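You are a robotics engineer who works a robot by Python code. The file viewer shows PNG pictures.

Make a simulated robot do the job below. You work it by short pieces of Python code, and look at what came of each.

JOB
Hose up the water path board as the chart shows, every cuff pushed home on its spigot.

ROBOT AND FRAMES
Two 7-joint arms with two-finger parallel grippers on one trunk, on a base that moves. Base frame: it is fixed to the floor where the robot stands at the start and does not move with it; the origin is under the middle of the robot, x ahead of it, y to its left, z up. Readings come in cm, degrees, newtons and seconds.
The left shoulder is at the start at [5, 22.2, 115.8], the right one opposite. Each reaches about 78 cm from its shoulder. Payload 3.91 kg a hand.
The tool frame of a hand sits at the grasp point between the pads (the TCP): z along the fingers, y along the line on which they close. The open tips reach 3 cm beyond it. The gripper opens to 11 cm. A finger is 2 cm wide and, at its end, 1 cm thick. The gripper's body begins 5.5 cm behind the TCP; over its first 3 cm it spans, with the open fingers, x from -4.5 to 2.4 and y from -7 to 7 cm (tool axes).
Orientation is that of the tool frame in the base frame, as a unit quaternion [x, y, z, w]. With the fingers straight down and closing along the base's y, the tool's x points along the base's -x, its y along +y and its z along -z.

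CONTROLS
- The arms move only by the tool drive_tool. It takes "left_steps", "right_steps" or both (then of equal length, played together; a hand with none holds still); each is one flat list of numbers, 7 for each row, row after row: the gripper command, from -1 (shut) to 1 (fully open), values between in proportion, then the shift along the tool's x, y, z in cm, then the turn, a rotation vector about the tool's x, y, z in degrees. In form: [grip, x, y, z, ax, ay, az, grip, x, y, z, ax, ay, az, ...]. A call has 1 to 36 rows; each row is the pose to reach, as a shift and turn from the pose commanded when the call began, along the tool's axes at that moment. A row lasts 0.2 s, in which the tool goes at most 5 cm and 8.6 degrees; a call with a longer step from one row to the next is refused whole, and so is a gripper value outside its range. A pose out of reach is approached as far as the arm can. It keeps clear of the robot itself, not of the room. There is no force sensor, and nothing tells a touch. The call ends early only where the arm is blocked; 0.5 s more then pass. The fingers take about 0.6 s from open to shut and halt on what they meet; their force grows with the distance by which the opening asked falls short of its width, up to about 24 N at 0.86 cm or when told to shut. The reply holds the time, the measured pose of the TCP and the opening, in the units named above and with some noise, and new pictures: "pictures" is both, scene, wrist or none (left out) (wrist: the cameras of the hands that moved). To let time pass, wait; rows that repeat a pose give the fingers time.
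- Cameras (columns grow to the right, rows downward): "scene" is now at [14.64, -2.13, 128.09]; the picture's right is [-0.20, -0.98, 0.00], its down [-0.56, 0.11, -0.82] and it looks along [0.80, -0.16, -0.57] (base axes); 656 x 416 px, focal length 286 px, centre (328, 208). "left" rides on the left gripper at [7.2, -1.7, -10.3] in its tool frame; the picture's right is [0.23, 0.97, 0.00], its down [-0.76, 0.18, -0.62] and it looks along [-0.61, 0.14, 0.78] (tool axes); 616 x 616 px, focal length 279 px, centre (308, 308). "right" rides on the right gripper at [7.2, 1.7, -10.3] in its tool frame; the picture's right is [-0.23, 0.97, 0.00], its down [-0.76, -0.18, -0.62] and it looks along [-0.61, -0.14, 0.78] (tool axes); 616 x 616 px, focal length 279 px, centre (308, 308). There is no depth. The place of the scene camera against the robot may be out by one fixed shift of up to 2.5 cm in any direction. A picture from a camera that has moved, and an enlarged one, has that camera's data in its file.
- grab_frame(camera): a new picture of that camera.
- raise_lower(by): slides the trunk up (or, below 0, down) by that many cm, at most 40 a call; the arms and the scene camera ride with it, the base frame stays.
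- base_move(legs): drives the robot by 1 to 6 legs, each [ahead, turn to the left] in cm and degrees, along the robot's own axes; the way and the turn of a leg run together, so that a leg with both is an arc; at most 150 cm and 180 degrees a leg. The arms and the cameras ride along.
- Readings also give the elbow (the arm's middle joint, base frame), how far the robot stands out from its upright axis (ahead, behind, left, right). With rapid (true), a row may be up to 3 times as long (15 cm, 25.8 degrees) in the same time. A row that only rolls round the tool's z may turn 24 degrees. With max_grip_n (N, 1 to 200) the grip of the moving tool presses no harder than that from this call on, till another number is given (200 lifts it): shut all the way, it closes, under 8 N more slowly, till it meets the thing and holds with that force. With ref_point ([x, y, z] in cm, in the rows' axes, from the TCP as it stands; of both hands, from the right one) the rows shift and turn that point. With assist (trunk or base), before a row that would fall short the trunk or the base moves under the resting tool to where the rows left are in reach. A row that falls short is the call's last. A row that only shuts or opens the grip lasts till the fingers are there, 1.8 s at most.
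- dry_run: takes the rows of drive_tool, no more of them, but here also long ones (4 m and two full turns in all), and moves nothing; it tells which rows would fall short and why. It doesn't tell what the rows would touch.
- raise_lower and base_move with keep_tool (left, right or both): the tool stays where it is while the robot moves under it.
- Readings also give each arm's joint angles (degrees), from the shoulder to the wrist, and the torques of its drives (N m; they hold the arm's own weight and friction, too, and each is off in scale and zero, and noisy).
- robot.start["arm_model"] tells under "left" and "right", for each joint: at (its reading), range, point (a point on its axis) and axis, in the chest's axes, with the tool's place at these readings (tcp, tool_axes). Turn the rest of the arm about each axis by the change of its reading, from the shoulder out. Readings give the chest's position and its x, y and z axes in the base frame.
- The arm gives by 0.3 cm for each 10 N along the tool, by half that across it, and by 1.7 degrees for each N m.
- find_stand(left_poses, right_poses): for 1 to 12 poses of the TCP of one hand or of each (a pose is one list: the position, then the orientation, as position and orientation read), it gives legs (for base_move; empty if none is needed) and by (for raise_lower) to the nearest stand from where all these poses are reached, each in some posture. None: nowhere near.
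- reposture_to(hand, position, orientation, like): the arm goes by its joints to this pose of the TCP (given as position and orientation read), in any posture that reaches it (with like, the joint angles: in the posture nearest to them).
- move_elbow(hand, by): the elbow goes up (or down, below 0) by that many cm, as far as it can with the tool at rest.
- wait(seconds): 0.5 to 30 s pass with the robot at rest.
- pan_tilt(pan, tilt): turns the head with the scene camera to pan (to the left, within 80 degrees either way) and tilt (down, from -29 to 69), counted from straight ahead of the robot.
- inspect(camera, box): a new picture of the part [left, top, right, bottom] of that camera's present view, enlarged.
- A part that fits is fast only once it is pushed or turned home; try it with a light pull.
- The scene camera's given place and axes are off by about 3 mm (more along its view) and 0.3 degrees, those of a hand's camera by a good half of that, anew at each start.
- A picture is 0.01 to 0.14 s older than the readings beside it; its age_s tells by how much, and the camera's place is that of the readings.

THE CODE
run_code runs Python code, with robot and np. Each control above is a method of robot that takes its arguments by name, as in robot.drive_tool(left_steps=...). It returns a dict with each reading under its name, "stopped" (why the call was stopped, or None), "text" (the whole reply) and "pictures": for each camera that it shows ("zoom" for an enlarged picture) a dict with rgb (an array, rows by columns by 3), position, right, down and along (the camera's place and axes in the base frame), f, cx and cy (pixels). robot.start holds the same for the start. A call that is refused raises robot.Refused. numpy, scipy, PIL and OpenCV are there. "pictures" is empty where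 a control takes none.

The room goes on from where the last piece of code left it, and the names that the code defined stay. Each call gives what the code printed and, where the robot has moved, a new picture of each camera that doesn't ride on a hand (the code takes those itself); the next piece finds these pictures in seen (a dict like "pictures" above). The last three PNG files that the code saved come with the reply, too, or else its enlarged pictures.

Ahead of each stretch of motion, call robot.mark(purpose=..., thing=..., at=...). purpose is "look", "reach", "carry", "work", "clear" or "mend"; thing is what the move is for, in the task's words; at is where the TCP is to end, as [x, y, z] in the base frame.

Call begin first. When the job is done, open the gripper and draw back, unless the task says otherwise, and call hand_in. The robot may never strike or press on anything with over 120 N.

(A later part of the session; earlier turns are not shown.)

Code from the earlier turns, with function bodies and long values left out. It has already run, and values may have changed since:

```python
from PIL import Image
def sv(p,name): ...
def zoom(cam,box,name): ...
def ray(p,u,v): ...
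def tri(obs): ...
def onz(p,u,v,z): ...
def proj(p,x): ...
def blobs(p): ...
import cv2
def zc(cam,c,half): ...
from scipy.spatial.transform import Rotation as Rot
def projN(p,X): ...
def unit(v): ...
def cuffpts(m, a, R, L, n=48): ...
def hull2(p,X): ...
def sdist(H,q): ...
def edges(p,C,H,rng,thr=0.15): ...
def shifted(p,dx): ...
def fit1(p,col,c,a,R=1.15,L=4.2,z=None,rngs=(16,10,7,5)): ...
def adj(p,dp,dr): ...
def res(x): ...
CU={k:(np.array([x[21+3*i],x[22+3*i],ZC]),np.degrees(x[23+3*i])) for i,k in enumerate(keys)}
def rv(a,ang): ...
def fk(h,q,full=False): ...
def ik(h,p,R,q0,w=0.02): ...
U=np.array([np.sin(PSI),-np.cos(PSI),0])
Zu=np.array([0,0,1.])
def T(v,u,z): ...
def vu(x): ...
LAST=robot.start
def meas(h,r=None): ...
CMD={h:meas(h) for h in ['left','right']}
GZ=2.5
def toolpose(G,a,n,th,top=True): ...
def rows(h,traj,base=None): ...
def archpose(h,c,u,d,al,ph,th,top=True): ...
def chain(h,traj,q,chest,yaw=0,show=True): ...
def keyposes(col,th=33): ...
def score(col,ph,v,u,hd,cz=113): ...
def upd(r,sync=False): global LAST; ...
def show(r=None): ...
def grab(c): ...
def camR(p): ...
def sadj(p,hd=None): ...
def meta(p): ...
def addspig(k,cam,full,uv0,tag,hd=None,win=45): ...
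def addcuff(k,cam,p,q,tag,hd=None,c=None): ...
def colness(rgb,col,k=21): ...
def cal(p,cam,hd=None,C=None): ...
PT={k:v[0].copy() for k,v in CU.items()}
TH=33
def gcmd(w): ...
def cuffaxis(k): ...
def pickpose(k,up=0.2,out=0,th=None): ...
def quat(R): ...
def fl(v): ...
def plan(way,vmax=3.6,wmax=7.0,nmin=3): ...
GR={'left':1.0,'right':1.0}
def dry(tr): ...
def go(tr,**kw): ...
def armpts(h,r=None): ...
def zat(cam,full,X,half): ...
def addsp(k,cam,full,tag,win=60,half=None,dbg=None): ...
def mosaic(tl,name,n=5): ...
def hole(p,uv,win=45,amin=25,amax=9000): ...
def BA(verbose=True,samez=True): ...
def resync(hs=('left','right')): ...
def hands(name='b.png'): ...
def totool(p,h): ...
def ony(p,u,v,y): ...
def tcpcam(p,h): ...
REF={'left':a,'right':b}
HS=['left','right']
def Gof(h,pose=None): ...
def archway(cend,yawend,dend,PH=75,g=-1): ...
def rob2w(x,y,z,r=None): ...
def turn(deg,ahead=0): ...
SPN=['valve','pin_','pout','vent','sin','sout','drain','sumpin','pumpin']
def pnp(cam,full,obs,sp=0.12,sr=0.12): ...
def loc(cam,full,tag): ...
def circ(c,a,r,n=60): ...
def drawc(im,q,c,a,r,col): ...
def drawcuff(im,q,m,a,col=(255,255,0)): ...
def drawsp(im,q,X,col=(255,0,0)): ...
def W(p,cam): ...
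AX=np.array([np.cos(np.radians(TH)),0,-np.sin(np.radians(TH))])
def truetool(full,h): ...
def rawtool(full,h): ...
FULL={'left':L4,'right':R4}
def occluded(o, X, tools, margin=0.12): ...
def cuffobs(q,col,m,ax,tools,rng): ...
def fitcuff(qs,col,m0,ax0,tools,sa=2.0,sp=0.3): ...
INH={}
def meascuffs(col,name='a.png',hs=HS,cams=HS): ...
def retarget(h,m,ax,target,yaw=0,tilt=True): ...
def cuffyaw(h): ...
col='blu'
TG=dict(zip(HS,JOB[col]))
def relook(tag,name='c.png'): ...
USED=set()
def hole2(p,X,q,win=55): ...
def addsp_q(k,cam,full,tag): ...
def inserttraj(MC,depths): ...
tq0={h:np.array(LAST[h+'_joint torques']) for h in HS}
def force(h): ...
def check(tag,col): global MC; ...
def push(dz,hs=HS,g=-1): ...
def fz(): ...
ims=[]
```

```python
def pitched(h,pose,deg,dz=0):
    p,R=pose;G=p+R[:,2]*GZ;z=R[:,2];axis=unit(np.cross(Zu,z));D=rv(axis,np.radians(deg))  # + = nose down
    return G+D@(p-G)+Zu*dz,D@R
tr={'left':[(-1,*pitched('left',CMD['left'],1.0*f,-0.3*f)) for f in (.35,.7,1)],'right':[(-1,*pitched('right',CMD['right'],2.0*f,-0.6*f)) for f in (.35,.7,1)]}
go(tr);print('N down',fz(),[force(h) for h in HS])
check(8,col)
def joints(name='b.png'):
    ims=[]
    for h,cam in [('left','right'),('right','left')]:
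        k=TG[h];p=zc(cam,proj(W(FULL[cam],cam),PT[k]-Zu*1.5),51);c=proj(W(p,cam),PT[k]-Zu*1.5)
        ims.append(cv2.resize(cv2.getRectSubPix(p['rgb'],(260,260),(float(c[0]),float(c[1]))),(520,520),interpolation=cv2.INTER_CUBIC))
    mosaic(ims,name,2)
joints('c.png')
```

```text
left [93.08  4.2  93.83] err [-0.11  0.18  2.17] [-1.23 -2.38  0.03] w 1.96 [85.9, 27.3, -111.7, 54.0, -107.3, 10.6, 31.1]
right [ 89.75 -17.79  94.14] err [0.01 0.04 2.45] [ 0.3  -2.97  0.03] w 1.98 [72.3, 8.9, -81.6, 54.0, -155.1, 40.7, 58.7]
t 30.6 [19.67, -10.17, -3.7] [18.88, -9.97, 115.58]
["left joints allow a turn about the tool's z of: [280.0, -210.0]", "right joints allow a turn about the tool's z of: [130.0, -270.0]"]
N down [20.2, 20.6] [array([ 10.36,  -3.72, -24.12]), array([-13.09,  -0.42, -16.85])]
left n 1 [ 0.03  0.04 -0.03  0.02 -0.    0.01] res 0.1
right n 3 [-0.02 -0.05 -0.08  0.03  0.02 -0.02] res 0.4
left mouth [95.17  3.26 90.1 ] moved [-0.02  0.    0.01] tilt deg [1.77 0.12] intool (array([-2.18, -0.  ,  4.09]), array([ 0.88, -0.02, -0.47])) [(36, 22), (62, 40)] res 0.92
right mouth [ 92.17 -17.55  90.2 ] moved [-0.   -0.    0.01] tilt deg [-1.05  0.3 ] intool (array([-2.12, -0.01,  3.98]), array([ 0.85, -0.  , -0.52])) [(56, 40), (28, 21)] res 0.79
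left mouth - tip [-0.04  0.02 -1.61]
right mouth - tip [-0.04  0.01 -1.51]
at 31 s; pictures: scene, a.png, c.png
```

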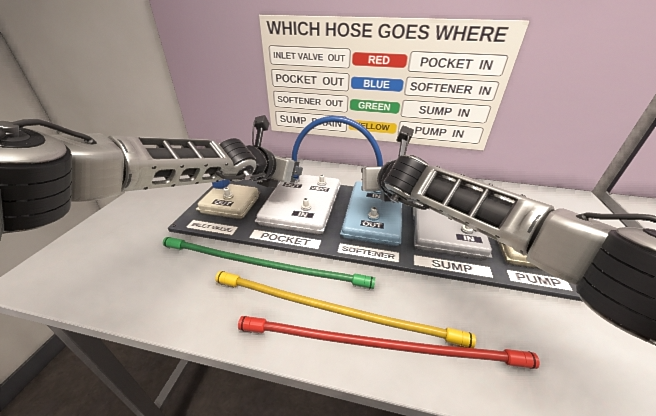

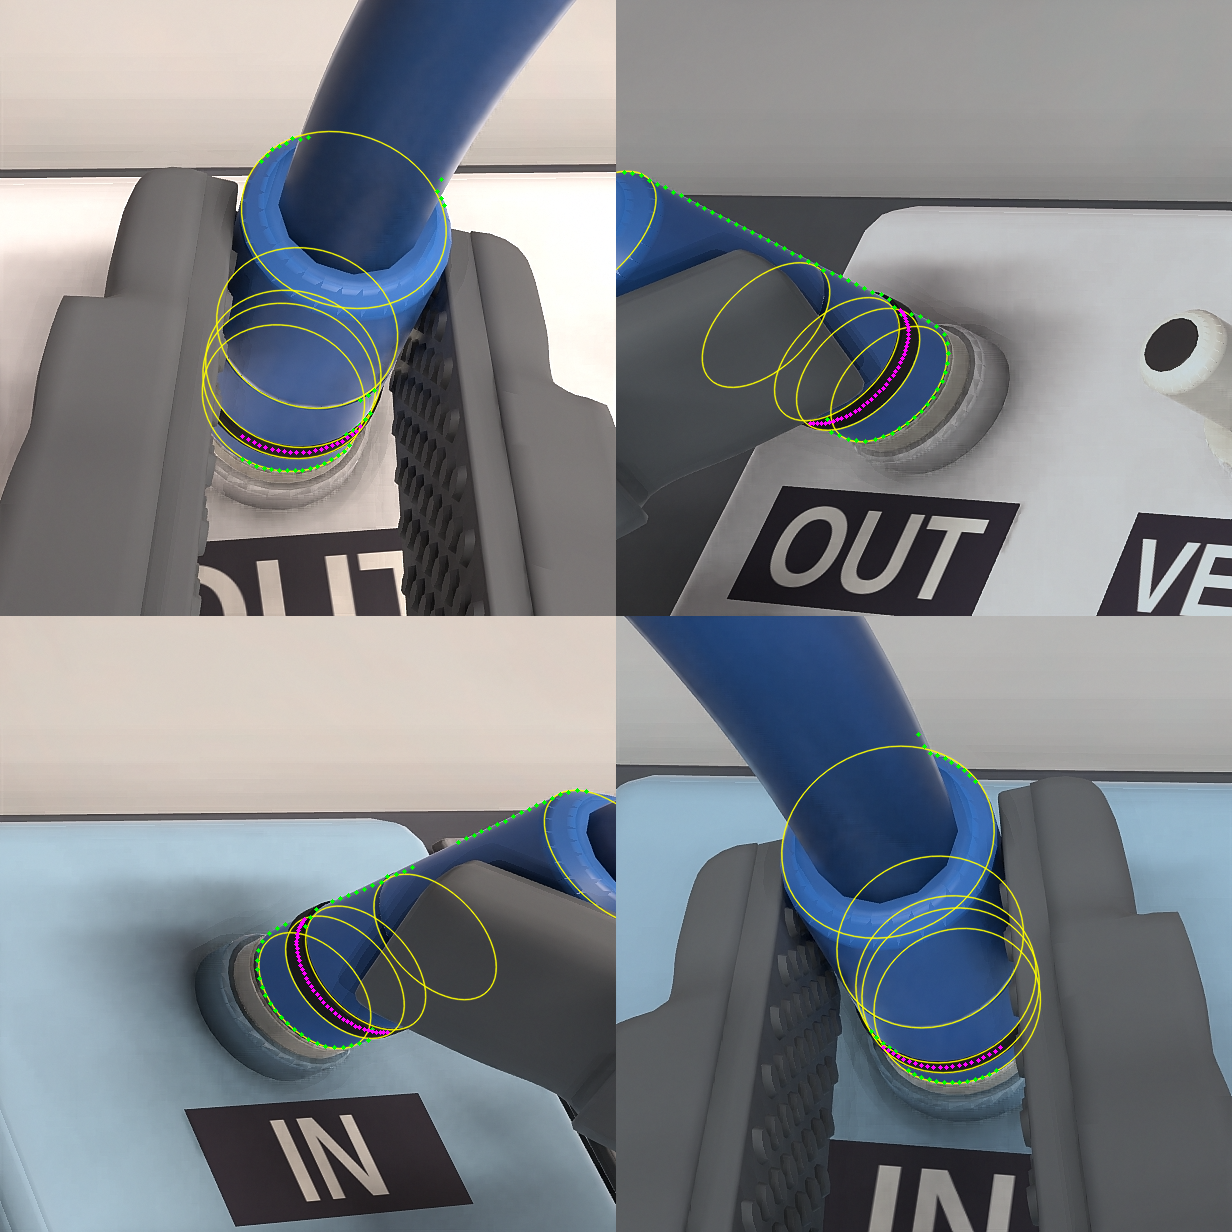

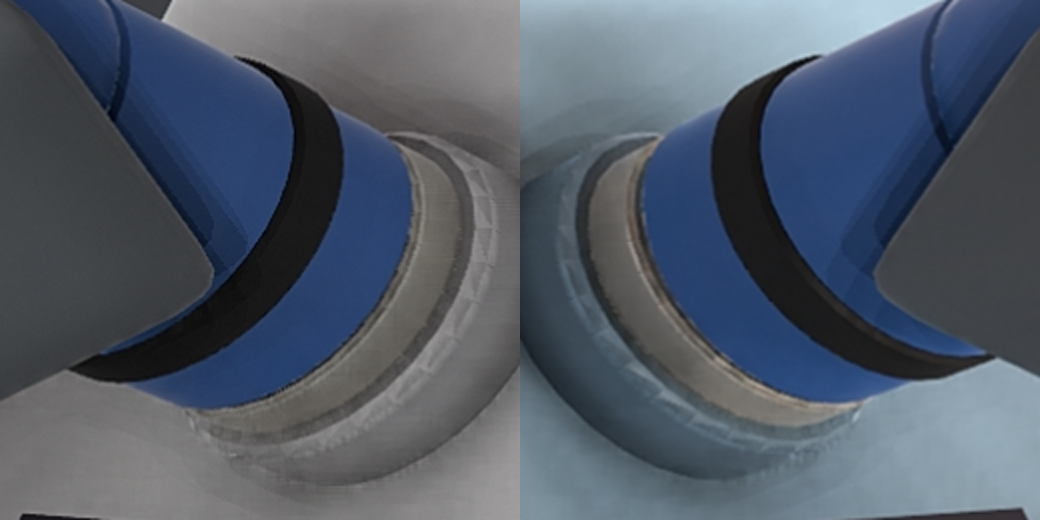

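```python
tr={'left':[(-1,*pitched('left',CMD['left'],-0.5*f,1.0*f)) for f in (.35,.7,1)],'right':[(-1,*pitched('right',CMD['right'],1.5*f,-0.9*f)) for f in (.35,.7,1)]}
go(tr);print('N down',fz(),[force(h) for h in HS])
check(9,col);joints('a.png')
```

```text
left [93.1   4.17 93.86] err [-0.08  0.14  1.21] [-0.53 -1.51  0.24] w 1.96 [86.3, 27.3, -111.7, 54.3, -107.2, 11.6, 31.0]
right [ 89.7  -17.89  93.33] err [-0.08 -0.07  2.49] [ 0.59 -3.01  0.13] w 2.02 [72.2, 8.5, -81.6, 53.0, -153.3, 40.7, 57.3]
t 31.4 [19.67, -10.17, -3.7] [18.95, -10.12, 115.48]
["left joints allow a turn about the tool's z of: [280.0, -210.0]", "right joints allow a turn about the tool's z of: [130.0, -270.0]"]
N down [9.7, 23.5] [array([  5.33,  -2.88, -11.82]), array([-12.55,  -1.08, -19.69])]
left n 1 [ 0.1   0.04  0.    0.01 -0.02  0.02] res 0.1
right n 3 [-0.03 -0.   -0.05  0.06 -0.01  0.04] res 0.6
left mouth [95.16  3.24 90.13] moved [-0.04  0.05  0.12] tilt deg [ 2.05 -0.82] intool (array([-2.11, -0.03,  3.98]), array([ 0.88, -0.01, -0.48])) [(35, 21), (51, 38)] res 0.57
right mouth [ 92.35 -18.19  88.77] moved [ 0.26 -0.62 -0.69] tilt deg [-0.06 -0.39] intool (array([-2.61,  0.63,  4.5 ]), array([ 0.85,  0.01, -0.53])) [(36, 13), (5, 0)] res 1.06
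left mouth - tip [-0.04 -0.   -1.58]
right mouth - tip [ 0.13 -0.63 -2.95]
at 31 s; pictures: scene, c.png, a.png
```

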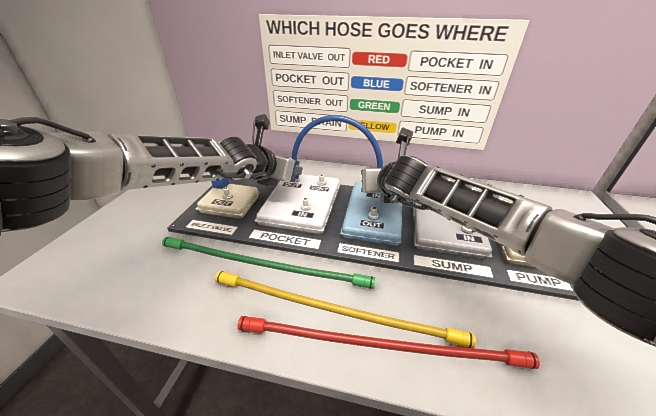

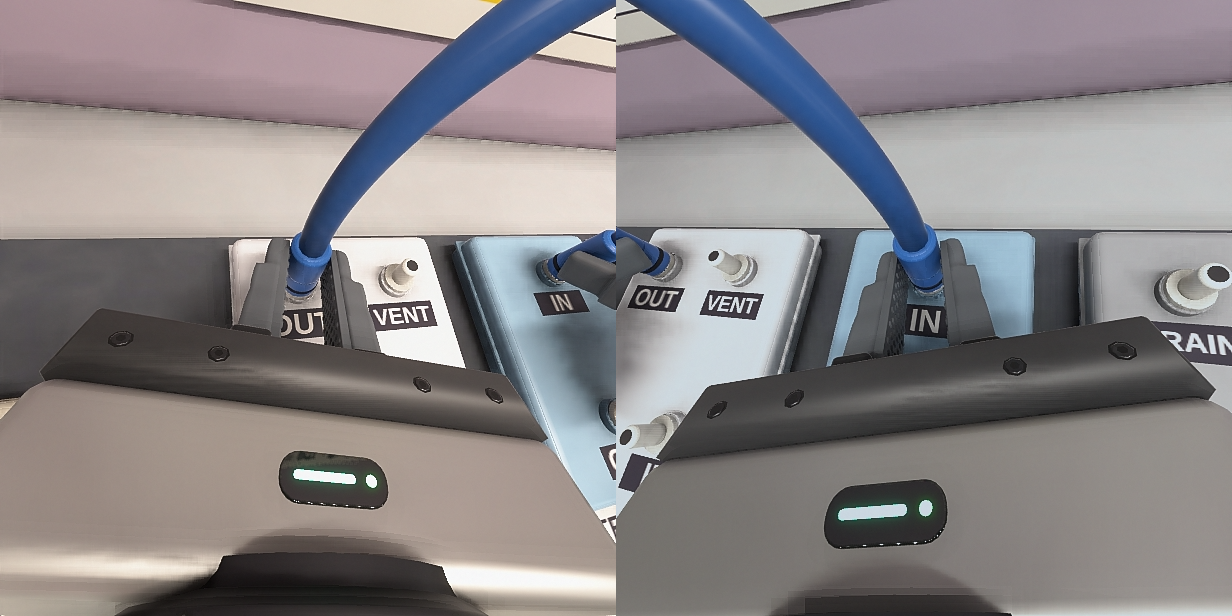

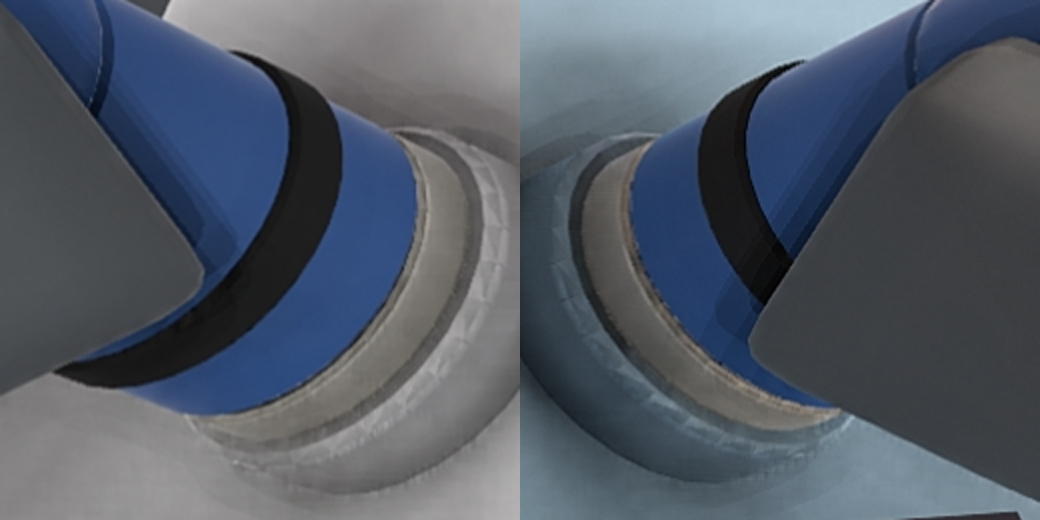

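```python
def toward(targets,fs,g=-1):
    tr={}
    for h,(p1,R1) in targets.items():
        p0,R0_=CMD[h];w=Rot.from_matrix(R1@R0_.T).as_rotvec()
        tr[h]=[(g,p0+(p1-p0)*f,Rot.from_rotvec(w*f).as_matrix()@R0_) for f in fs]
    return tr
SEAT={h:meas(h) for h in HS}
robot.mark(purpose='work',thing='blue hose cuffs (light pull)',at=fl(SEAT['right'][0]+Zu*0.7))
go(toward({h:(SEAT[h][0]+Zu*0.7,SEAT[h][1]) for h in HS},[.25,.5,.75,.9,1]));print('N down',fz())
print([meas(h)[0]-SEAT[h][0] for h in HS])
INH['right']=(np.array([-2.12,0,3.98])+AX*0.8,np.array([.85,0,-.525]))
check(10,col);joints('c.png')
```

```text
left [93.25  4.09 93.95] err [ 0.15 -0.08 -0.61] [0.11 0.82 0.11] w 1.96 [87.0, 28.9, -110.7, 57.4, -111.3, 13.2, 34.6]
right [ 89.75 -17.91  93.38] err [ 0.05 -0.02 -0.65] [0.07 1.19 0.21] w 1.99 [72.7, 9.8, -81.3, 55.9, -151.8, 42.6, 56.6]
t 33.1 [19.68, -10.17, -3.7] [19.81, -10.04, 115.5]
["left joints allow a turn about the tool's z of: [280.0, -200.0]", "right joints allow a turn about the tool's z of: [130.0, -280.0]"]
N down [-9.3, -5.1]
[array([ 0.15, -0.08,  0.09]), array([ 0.05, -0.02,  0.05])]
left n 1 [ 0.01  0.03 -0.02  0.01 -0.    0.01] res 0.0
right n 3 [ 0.05  0.1  -0.    0.06  0.04  0.08] res 0.3
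left mouth [95.14  3.25 90.19] moved [-0.01  0.    0.02] tilt deg [ 2.78 -0.97] intool (array([-2.09, -0.03,  3.96]), array([ 0.88, -0.01, -0.47])) [(35, 21), (51, 38)] res 0.78
right mouth [ 92.17 -17.55  90.12] moved [ 0.11  0.05 -0.13] tilt deg [ 2.19 -0.39] intool (array([-1.5 , -0.04,  3.71]), array([ 0.86,  0.01, -0.52])) [(52, 19), (36, 22)] res 0.79
left mouth - tip [-0.07  0.01 -1.52]
right mouth - tip [-0.04  0.   -1.59]
at 33 s; pictures: scene, a.png, c.png
```

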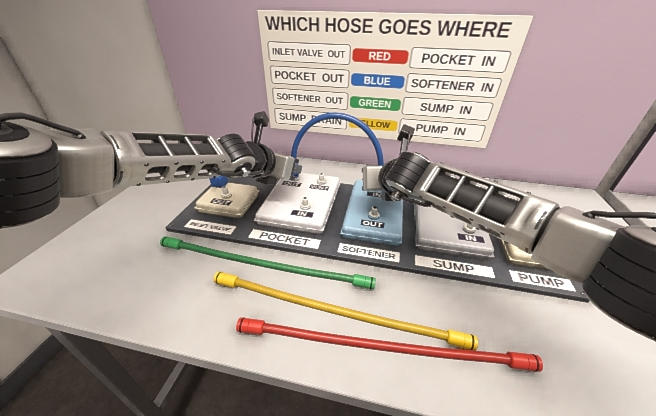

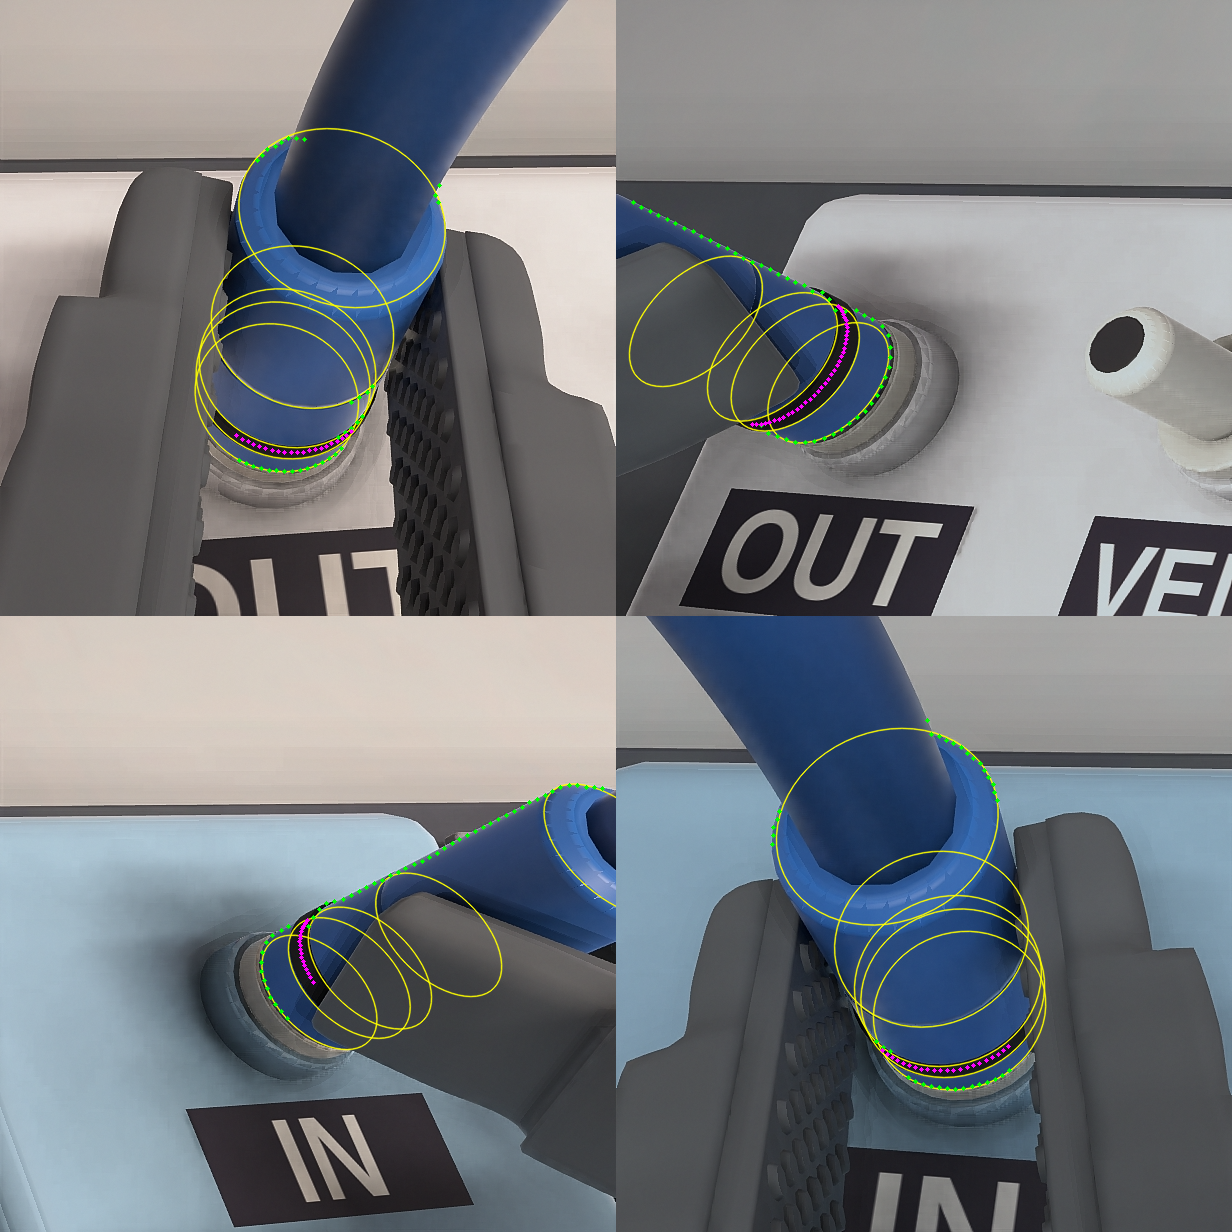

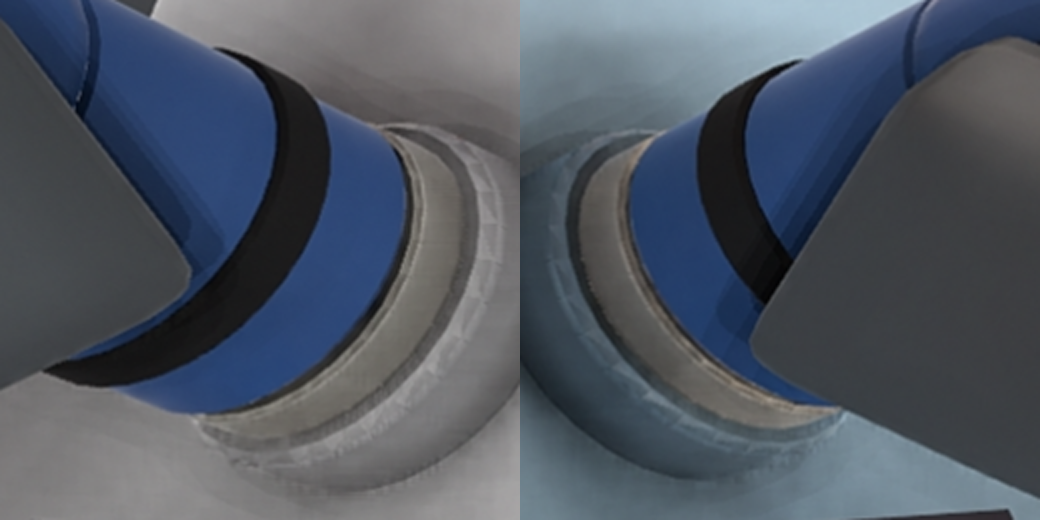

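```python
go(toward({h:(SEAT[h][0]-Zu*0.3,SEAT[h][1]) for h in HS},[.5,1]));print('N down',fz())
check(11,col);joints('c.png')
```

```text
left [93.21  4.11 93.92] err [ 0.11 -0.06  0.36] [-0.24  0.11  0.01] w 1.96 [86.2, 28.6, -110.2, 56.4, -112.0, 12.4, 34.8]
right [ 89.7  -17.91  93.35] err [ 0.   -0.02  0.32] [0.13 0.26 0.21] w 1.99 [72.2, 9.4, -81.2, 55.0, -153.2, 41.6, 57.2]
t 33.7 [19.66, -10.17, -3.7] [19.39, -9.99, 115.58]
["left joints allow a turn about the tool's z of: [280.0, -210.0]", "right joints allow a turn about the tool's z of: [130.0, -280.0]"]
N down [-0.3, 2.2]
left n 1 [ 0.   -0.01  0.01 -0.01 -0.   -0.  ] res 0.0
right n 3 [ 0.02  0.01 -0.08  0.06  0.07  0.08] res 0.6
left mouth [95.15  3.29 90.16] moved [ 0.04 -0.04 -0.13] tilt deg [ 2.49 -0.71] intool (array([-2.18, -0.02,  4.08]), array([ 0.88, -0.01, -0.47])) [(35, 22), (52, 40)] res 0.9
right mouth [ 92.16 -17.55  90.17] moved [-0.02 -0.01  0.04] tilt deg [ 1.35 -0.13] intool (array([-1.48, -0.03,  3.68]), array([ 0.86,  0.  , -0.51])) [(53, 19), (35, 22)] res 0.59
left mouth - tip [-0.06  0.04 -1.55]
right mouth - tip [-0.05  0.01 -1.54]
at 34 s; pictures: scene, a.png, c.png
```

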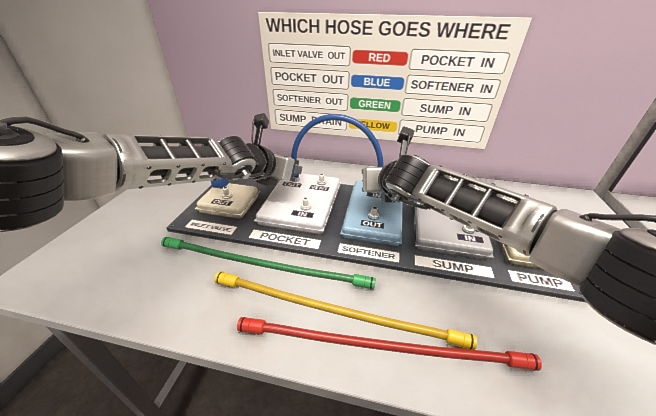

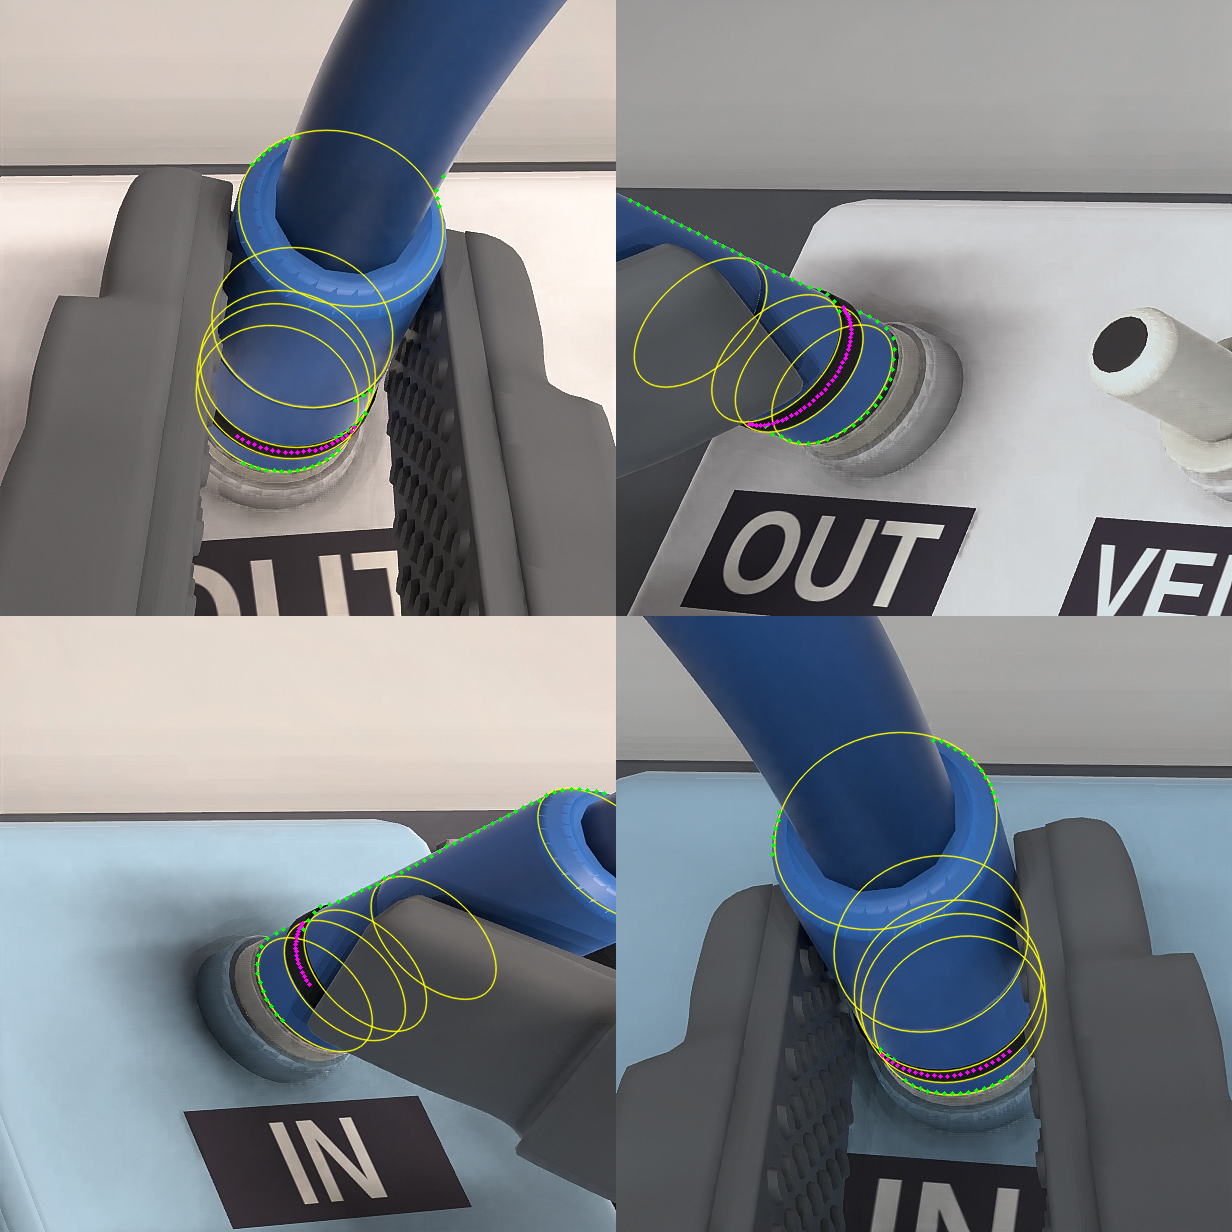

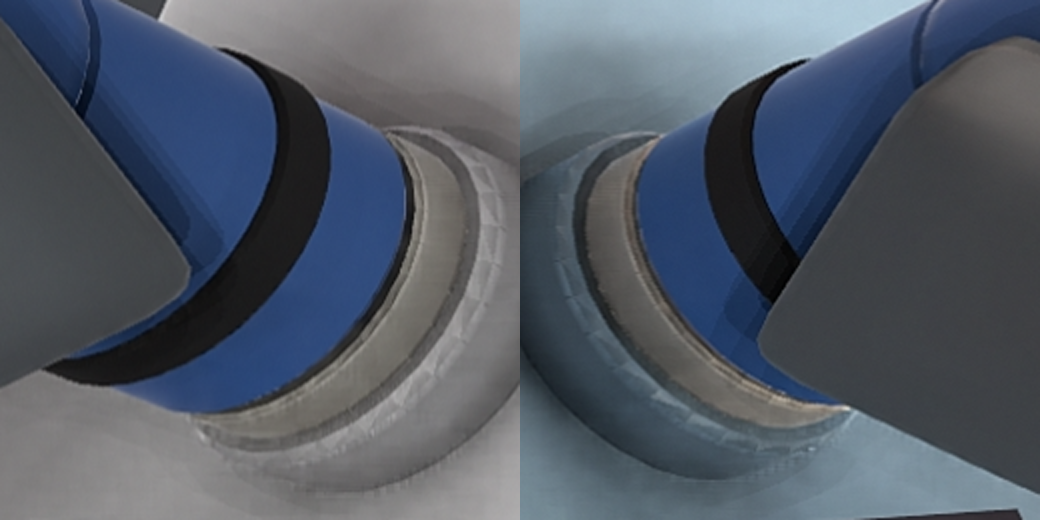

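```python
robot.mark(purpose='work',thing='blue hose cuffs',at=fl(SEAT['right'][0]))
go(toward({h:pitched(h,SEAT[h],0.5,-1.55 if h=='left' else -1.3) for h in HS},[.4,.8,1]));print('N down',fz())
relook(12);joints('c.png')
def pre(k): return pickpose(k,up=6,out=1.5)
def backway(col,g=gcmd(4.4)):
    way={}
    c1=(PT[col+'L']+PT[col+'R'])/2;c0=(Gof('left')+Gof('right'))/2
    for h,s in [('left','L'),('right','R')]:
        p,R=SEAT[h];cm=c0+(c1-c0)*0.62;cm[2]=99
        way[h]=[(g,p-R[:,2]*8,R),(g,*archpose(h,cm,U,35,42,38,TH)),(g,*pre(col+s))]
    return way
way=backway('red')
for h in HS: chain(h,way[h]+[(0,*pickpose('red'+h[0].upper()))],np.array(LAST[h+'_joint angles']),np.array(LAST['chest position']),LAST['robot x, y, heading'][2])
```

```text
left [93.09  4.14 93.93] err [-0.02 -0.03  1.6 ] [-0.77 -1.29 -0.23] w 1.96 [85.1, 28.5, -109.3, 55.7, -113.7, 11.2, 35.4]
right [ 89.65 -17.92  93.29] err [-0.06 -0.03  1.24] [ 0.32 -1.41  0.11] w 1.99 [71.5, 9.3, -81.1, 54.6, -155.1, 40.5, 58.3]
t 34.7 [19.68, -10.17, -3.7] [19.22, -9.98, 115.67]
["left joints allow a turn about the tool's z of: [280.0, -210.0]", "right joints allow a turn about the tool's z of: [130.0, -280.0]"]
N down [12.3, 10.5]
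left n 1 [ 0.    0.03 -0.02  0.01  0.    0.  ] res 0.0
right n 3 [-0.02 -0.04 -0.09  0.06  0.05 -0.01] res 0.5
left [  68.   44.  -71.   82. -131.   35.   29.] 0.0 elb [ 48.  30. 108.] wr [ 72.  13. 108.]
left [  94.   50.  -91.  111. -113.   72.   -6.] 0.0 elb [ 47.  32. 117.] wr [ 62.   7. 117.]
left [ 109.   18. -123.  112.  -83.   93.   -4.] 0.0 elb [ 54.  18. 124.] wr [ 56.  -7. 110.]
left [  99.   15. -122.  106.  -90.   92.   -1.] 0.0 elb [ 55.  16. 119.] wr [ 56.  -9. 104.]
right [  86.   22. -100.   83. -150.   51.   78.] 0.0 elb [ 50. -44. 113.] wr [ 67. -21. 108.]
right [  99.   48.  -97.  118. -115.   77.   12.] 0.0 elb [ 43. -55. 119.] wr [ 56. -29. 117.]
right [ 109.   34. -124.  118.  -93.   95.  -11.] 0.0 elb [ 46. -49. 123.] wr [ 55. -25. 110.]
right [  98.   30. -123.  113.  -99.   93.   -7.] 0.0 elb [ 48. -48. 118.] wr [ 55. -24. 104.]
at 35 s; pictures: scene, c.png
```

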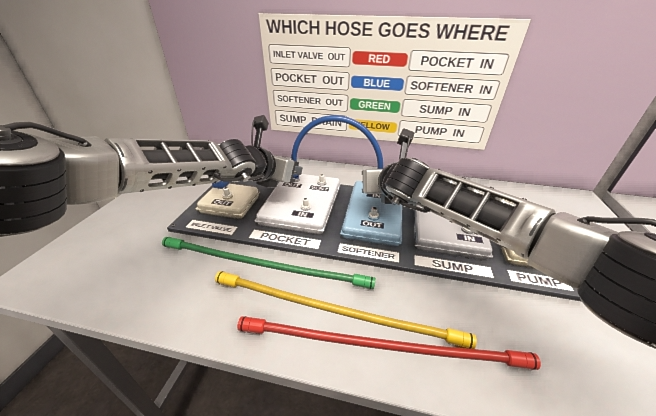

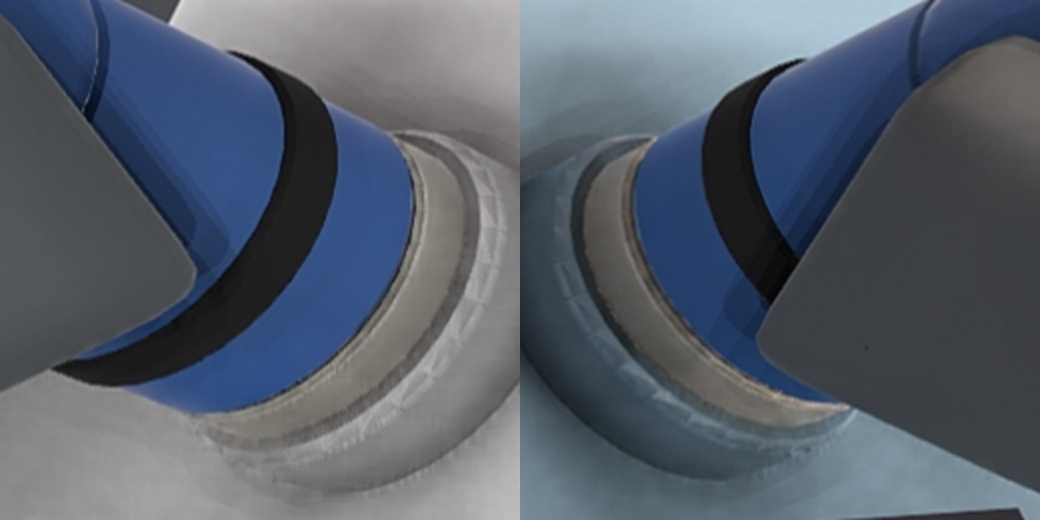

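```python
def release():
    tr=toward({h:(SEAT[h][0]-Zu*0.1,SEAT[h][1]) for h in HS},[.55,1,1,1])
    for h in HS:
        tr[h]=[(g,p,R) for g,(_,p,R) in zip([-1,-1,gcmd(4.4),gcmd(4.4)],tr[h])]
    return tr
def joinplan(first,way,**kw):
    sv_=dict(CMD),dict(GR)
    for h in first: CMD[h]=first[h][-1][1:];GR[h]=first[h][-1][0]
    t=plan(way,**kw);CMD.update(sv_[0]);GR.update(sv_[1])
    return {h:first[h]+t[h] for h in first}
tr=joinplan(release(),way,vmax=3.3,wmax=7.2);txt=dry(tr);print(len(tr['left']),txt)
if txt.startswith('every'):
    robot.mark(purpose='clear',thing='blue hose',at=fl(tr['right'][7][1]))
    go({h:tr[h][:8] for h in HS})
    USED|={'pout','sin'}
    relook(13)
    a=zoom('scene',[250,90,440,230],'a.png')
```

```text
27 every row is in reach
left [86.1   6.86 97.89] err [-0.07  0.02 -0.21] [ 0.12 -0.12  0.06] w 4.38 [88.3, 46.7, -102.0, 85.4, -133.4, 25.2, 49.9]
right [ 82.25 -18.79  97.94] err [-0.1   0.07  0.17] [-0.02  0.11 -0.08] w 4.37 [74.2, 23.1, -81.4, 86.2, -154.9, 58.8, 65.0]
t 37.6 [19.67, -10.17, -3.7] [19.53, -10.08, 115.26]
["left joints allow a turn about the tool's z of: [270.0, -200.0]", "right joints allow a turn about the tool's z of: [120.0, -290.0]"]
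left n 2 [-0.   -0.01 -0.11  0.01  0.03  0.05] res 0.3
right n 4 [-0.13 -0.04 -0.16  0.01  0.05 -0.07] res 0.3
at 38 s; pictures: scene, c.png, a.png
```

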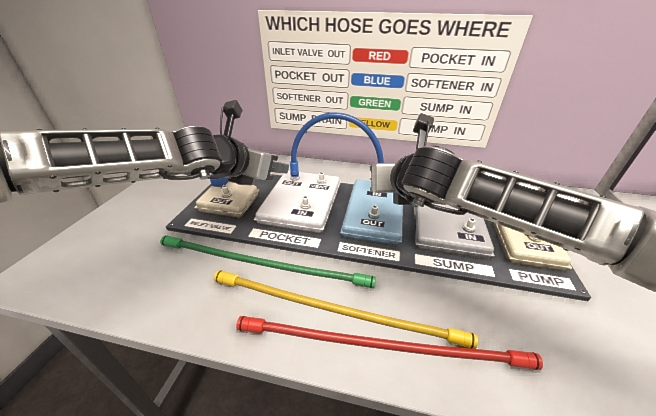

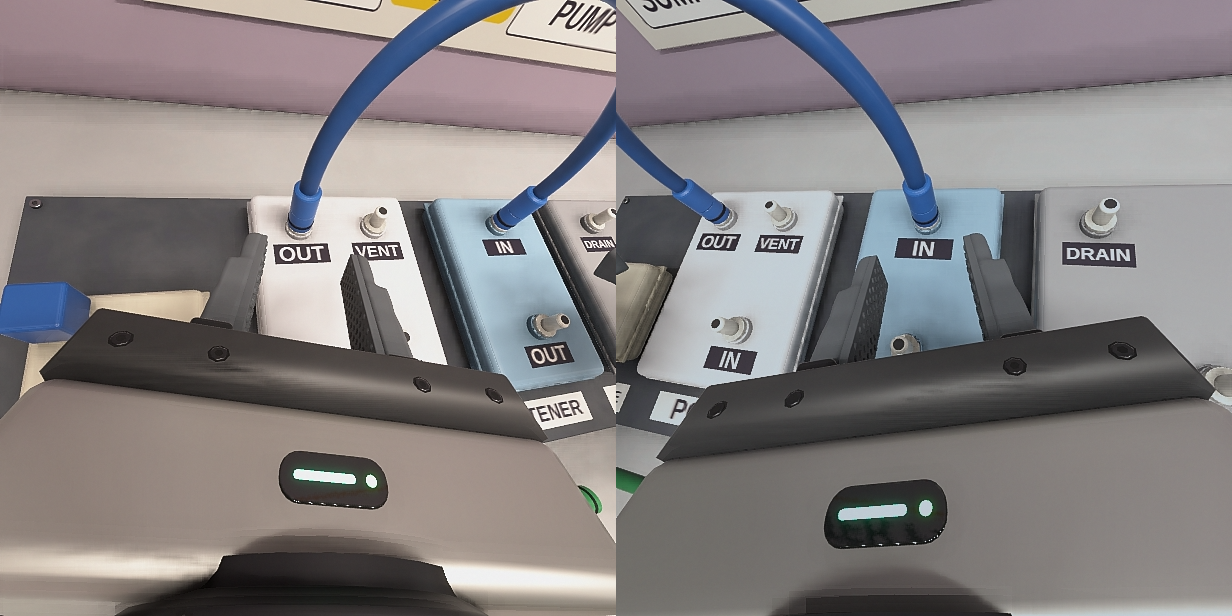

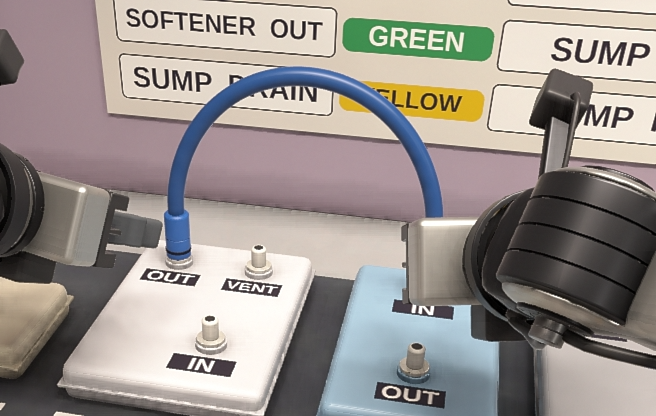

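```python
def seated(k,col,name=None,cams=HS):
    tools=[rawtool(FULL[h],h) for h in HS];m=PT[k]-Zu*1.6;qs=[]
    for cam in cams:
        uv=proj(W(FULL[cam],cam),m+Zu*2)
        if 10<uv[0]<606 and 10<uv[1]<606: qs.append(W(zc(cam,uv,51),cam))
    m1,ax,O,e=fitcuff(qs,col,m,Zu,[],sa=3,sp=0.2);print(k,'mouth - tip',m1-PT[k],'tilt',np.degrees(ax[:2]),[(len(E),len(RP)) for E,RP in O],round(e,2))
    out=[]
    for q in qs:
        c=proj(q,m);out.append(cv2.resize(cv2.getRectSubPix(q['rgb'],(260,260),(float(c[0]),float(c[1]))),(390,390),interpolation=cv2.INTER_CUBIC))
    return out
mosaic(seated('pout','blu')+seated('sin','blu'),'a.png',4)
robot.mark(purpose='reach',thing='red hose cuffs',at=fl(tr['right'][-1][1]))
go({h:tr[h][8:] for h in HS})
def lookpick(col,tag):
    global CU
    out={}
    for h in HS:
        FULL[h]=grab(h);k=col+h[0].upper();p=zat(h,FULL[h],PT[k],120)
        x,E,f=fit1(cal(p,h),col,PT[k],cuffaxis(k),1.02,3.98);t,R=tcpcam(FULL[h],h)
        print(k,'fit',x[:2],'known',PT[k],'d(v,u)',vu(np.r_[x[:2]-PT[k][:2],0])[:2],'yaw',np.degrees(x[2]).round(1),round(CU[k][1],1),x[3:],len(E),'camTCP-CMD',t-CMD[h][0],'meas-CMD',meas(h)[0]-CMD[h][0])
        out[h]=(x,t-CMD[h][0])
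    Image.fromarray(np.hstack([FULL[h]['rgb'] for h in HS])).save('c.png');return out
LP=lookpick('red',14)
```

```text
pout mouth - tip [-0.03  0.03 -1.59] tilt [ 1.24 -0.58] [(106, 39), (109, 40)] 1.6
sin mouth - tip [-0.04  0.   -1.57] tilt [ 1.09 -0.19] [(108, 41), (99, 38)] 1.44
left [56.49  3.2  94.17] err [-0.08 -0.07  0.12] [-0.13  0.01  0.35] w 4.38 [111.5, 17.7, -124.2, 112.5, -81.3, 90.8, -3.1]
right [ 54.53 -35.18  94.38] err [0.02 0.23 0.33] [ 0.06  0.13 -0.16] w 4.37 [102.5, 37.1, -115.2, 118.3, -95.5, 102.3, -11.1]
t 42.4 [19.67, -10.17, -3.7] [19.49, -10.06, 115.62]
["left joints allow a turn about the tool's z of: [170.0, -180.0]", "right joints allow a turn about the tool's z of: [180.0, -160.0]"]
redL fit [56.57  3.76] known [56.59  3.63 85.95] d(v,u) [-0.04 -0.12] yaw -93.3 -93.2 [1.02 3.95] 92 camTCP-CMD [-0.21 -0.03  0.02] meas-CMD [-0.08 -0.07  0.12]
redR fit [ 54.47 -35.95] known [ 54.49 -35.77  85.95] d(v,u) [0.01 0.18] yaw 87.2 86.9 [1.05 4.01] 96 camTCP-CMD [0.08 0.08 0.24] meas-CMD [0.02 0.23 0.33]
at 42 s; pictures: scene, a.png, c.png
```

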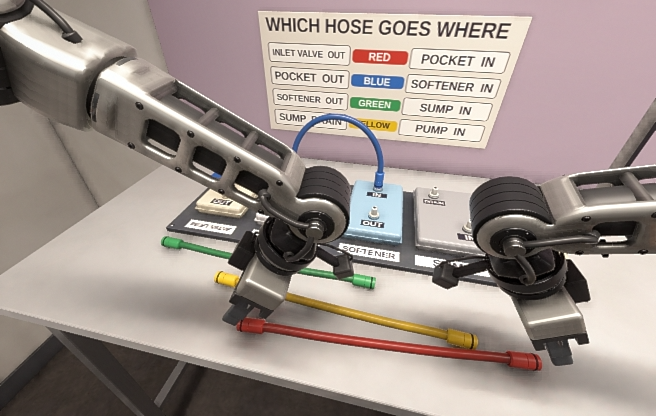

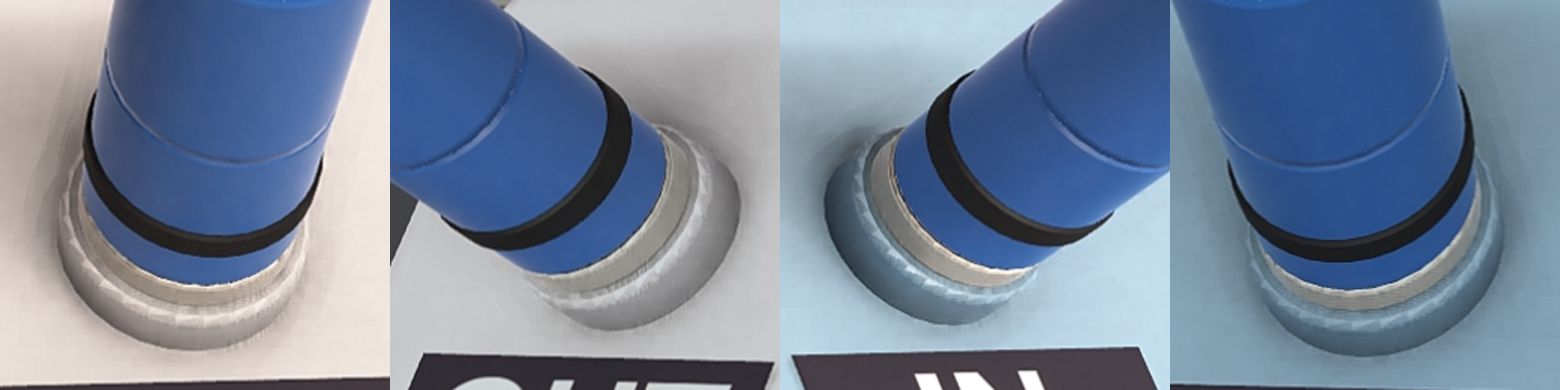

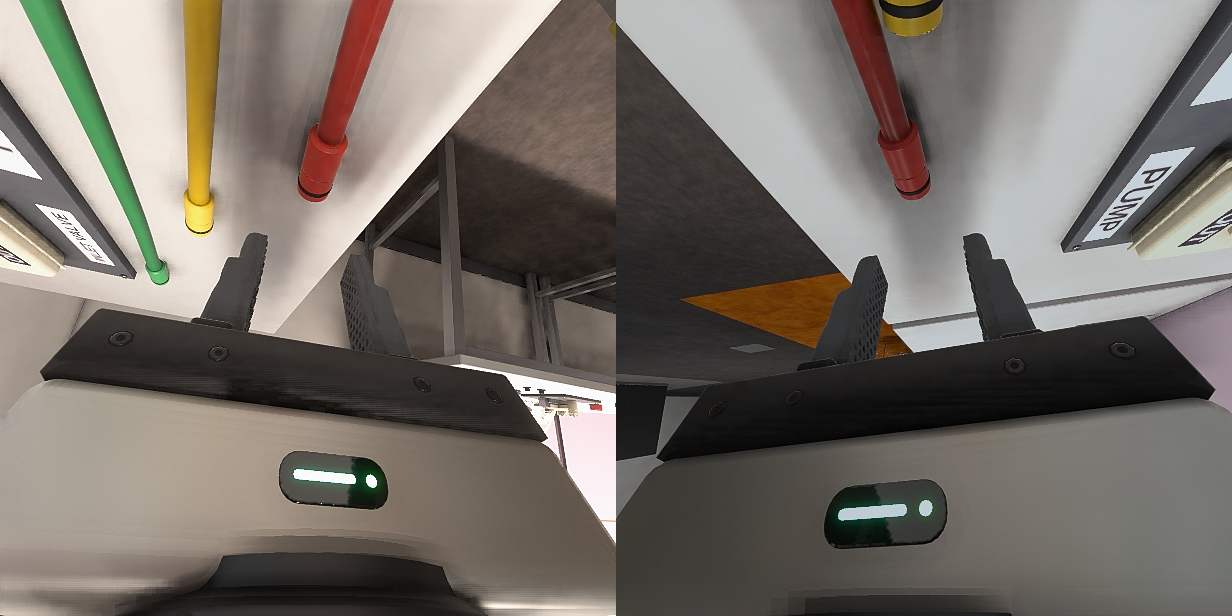

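```python
def descend(col,dz=None,w=4.4):
    for h in HS:
        off=(LP[h][1]+meas(h)[0]-CMD[h][0])/2
        if dz: off[2]=dz[h]
        CMD[h]=(CMD[h][0]+off,CMD[h][1]);k=col+h[0].upper();CU[k]=(PT[k],np.degrees(LP[h][0][2]))
    way={h:[(gcmd(w),*pickpose(col+h[0].upper(),up=2.6,out=0.2)),(gcmd(w),*pickpose(col+h[0].upper(),up=0.18))] for h in HS}
    tr=plan(way,vmax=1.7)
    for h in HS: tr[h]+= [(g,*tr[h][-1][1:]) for g in (gcmd(2.8),-1,-1)]
    return tr
tr=descend('red',{'left':0.1,'right':0.2});txt=dry(tr);print(len(tr['left']),txt)
def gripview():
    a=zc('left',(300,260),100);b=zc('right',(316,260),100)
    Image.fromarray(np.vstack([np.hstack([a['rgb'],b['rgb']])[150:480],np.hstack([REF['left']['rgb'],REF['right']['rgb']])[150:480]])).save('a.png')
if txt.startswith('every'):
    robot.mark(purpose='reach',thing='red hose cuffs',at=fl(tr['right'][-1][1]));go(tr);gripview()
```

```text
9 every row is in reach
left [56.48  1.82 88.12] err [-0.    0.05 -0.11] [-0.03 -0.07 -0.18] w 1.97 [103.8, 12.2, -128.0, 107.3, -86.2, 85.9, -0.5]
right [ 54.47 -34.14  88.11] err [-0.11 -0.23 -0.12] [-0.02  0.15 -0.14] w 1.95 [94.6, 32.6, -118.4, 114.2, -101.9, 97.5, -7.8]
t 45.1 [19.67, -10.17, -3.7] [19.58, -10.14, 115.45]
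["left joints allow a turn about the tool's z of: [170.0, -170.0]", "right joints allow a turn about the tool's z of: [180.0, -160.0]"]
at 45 s; pictures: scene, a.png
```

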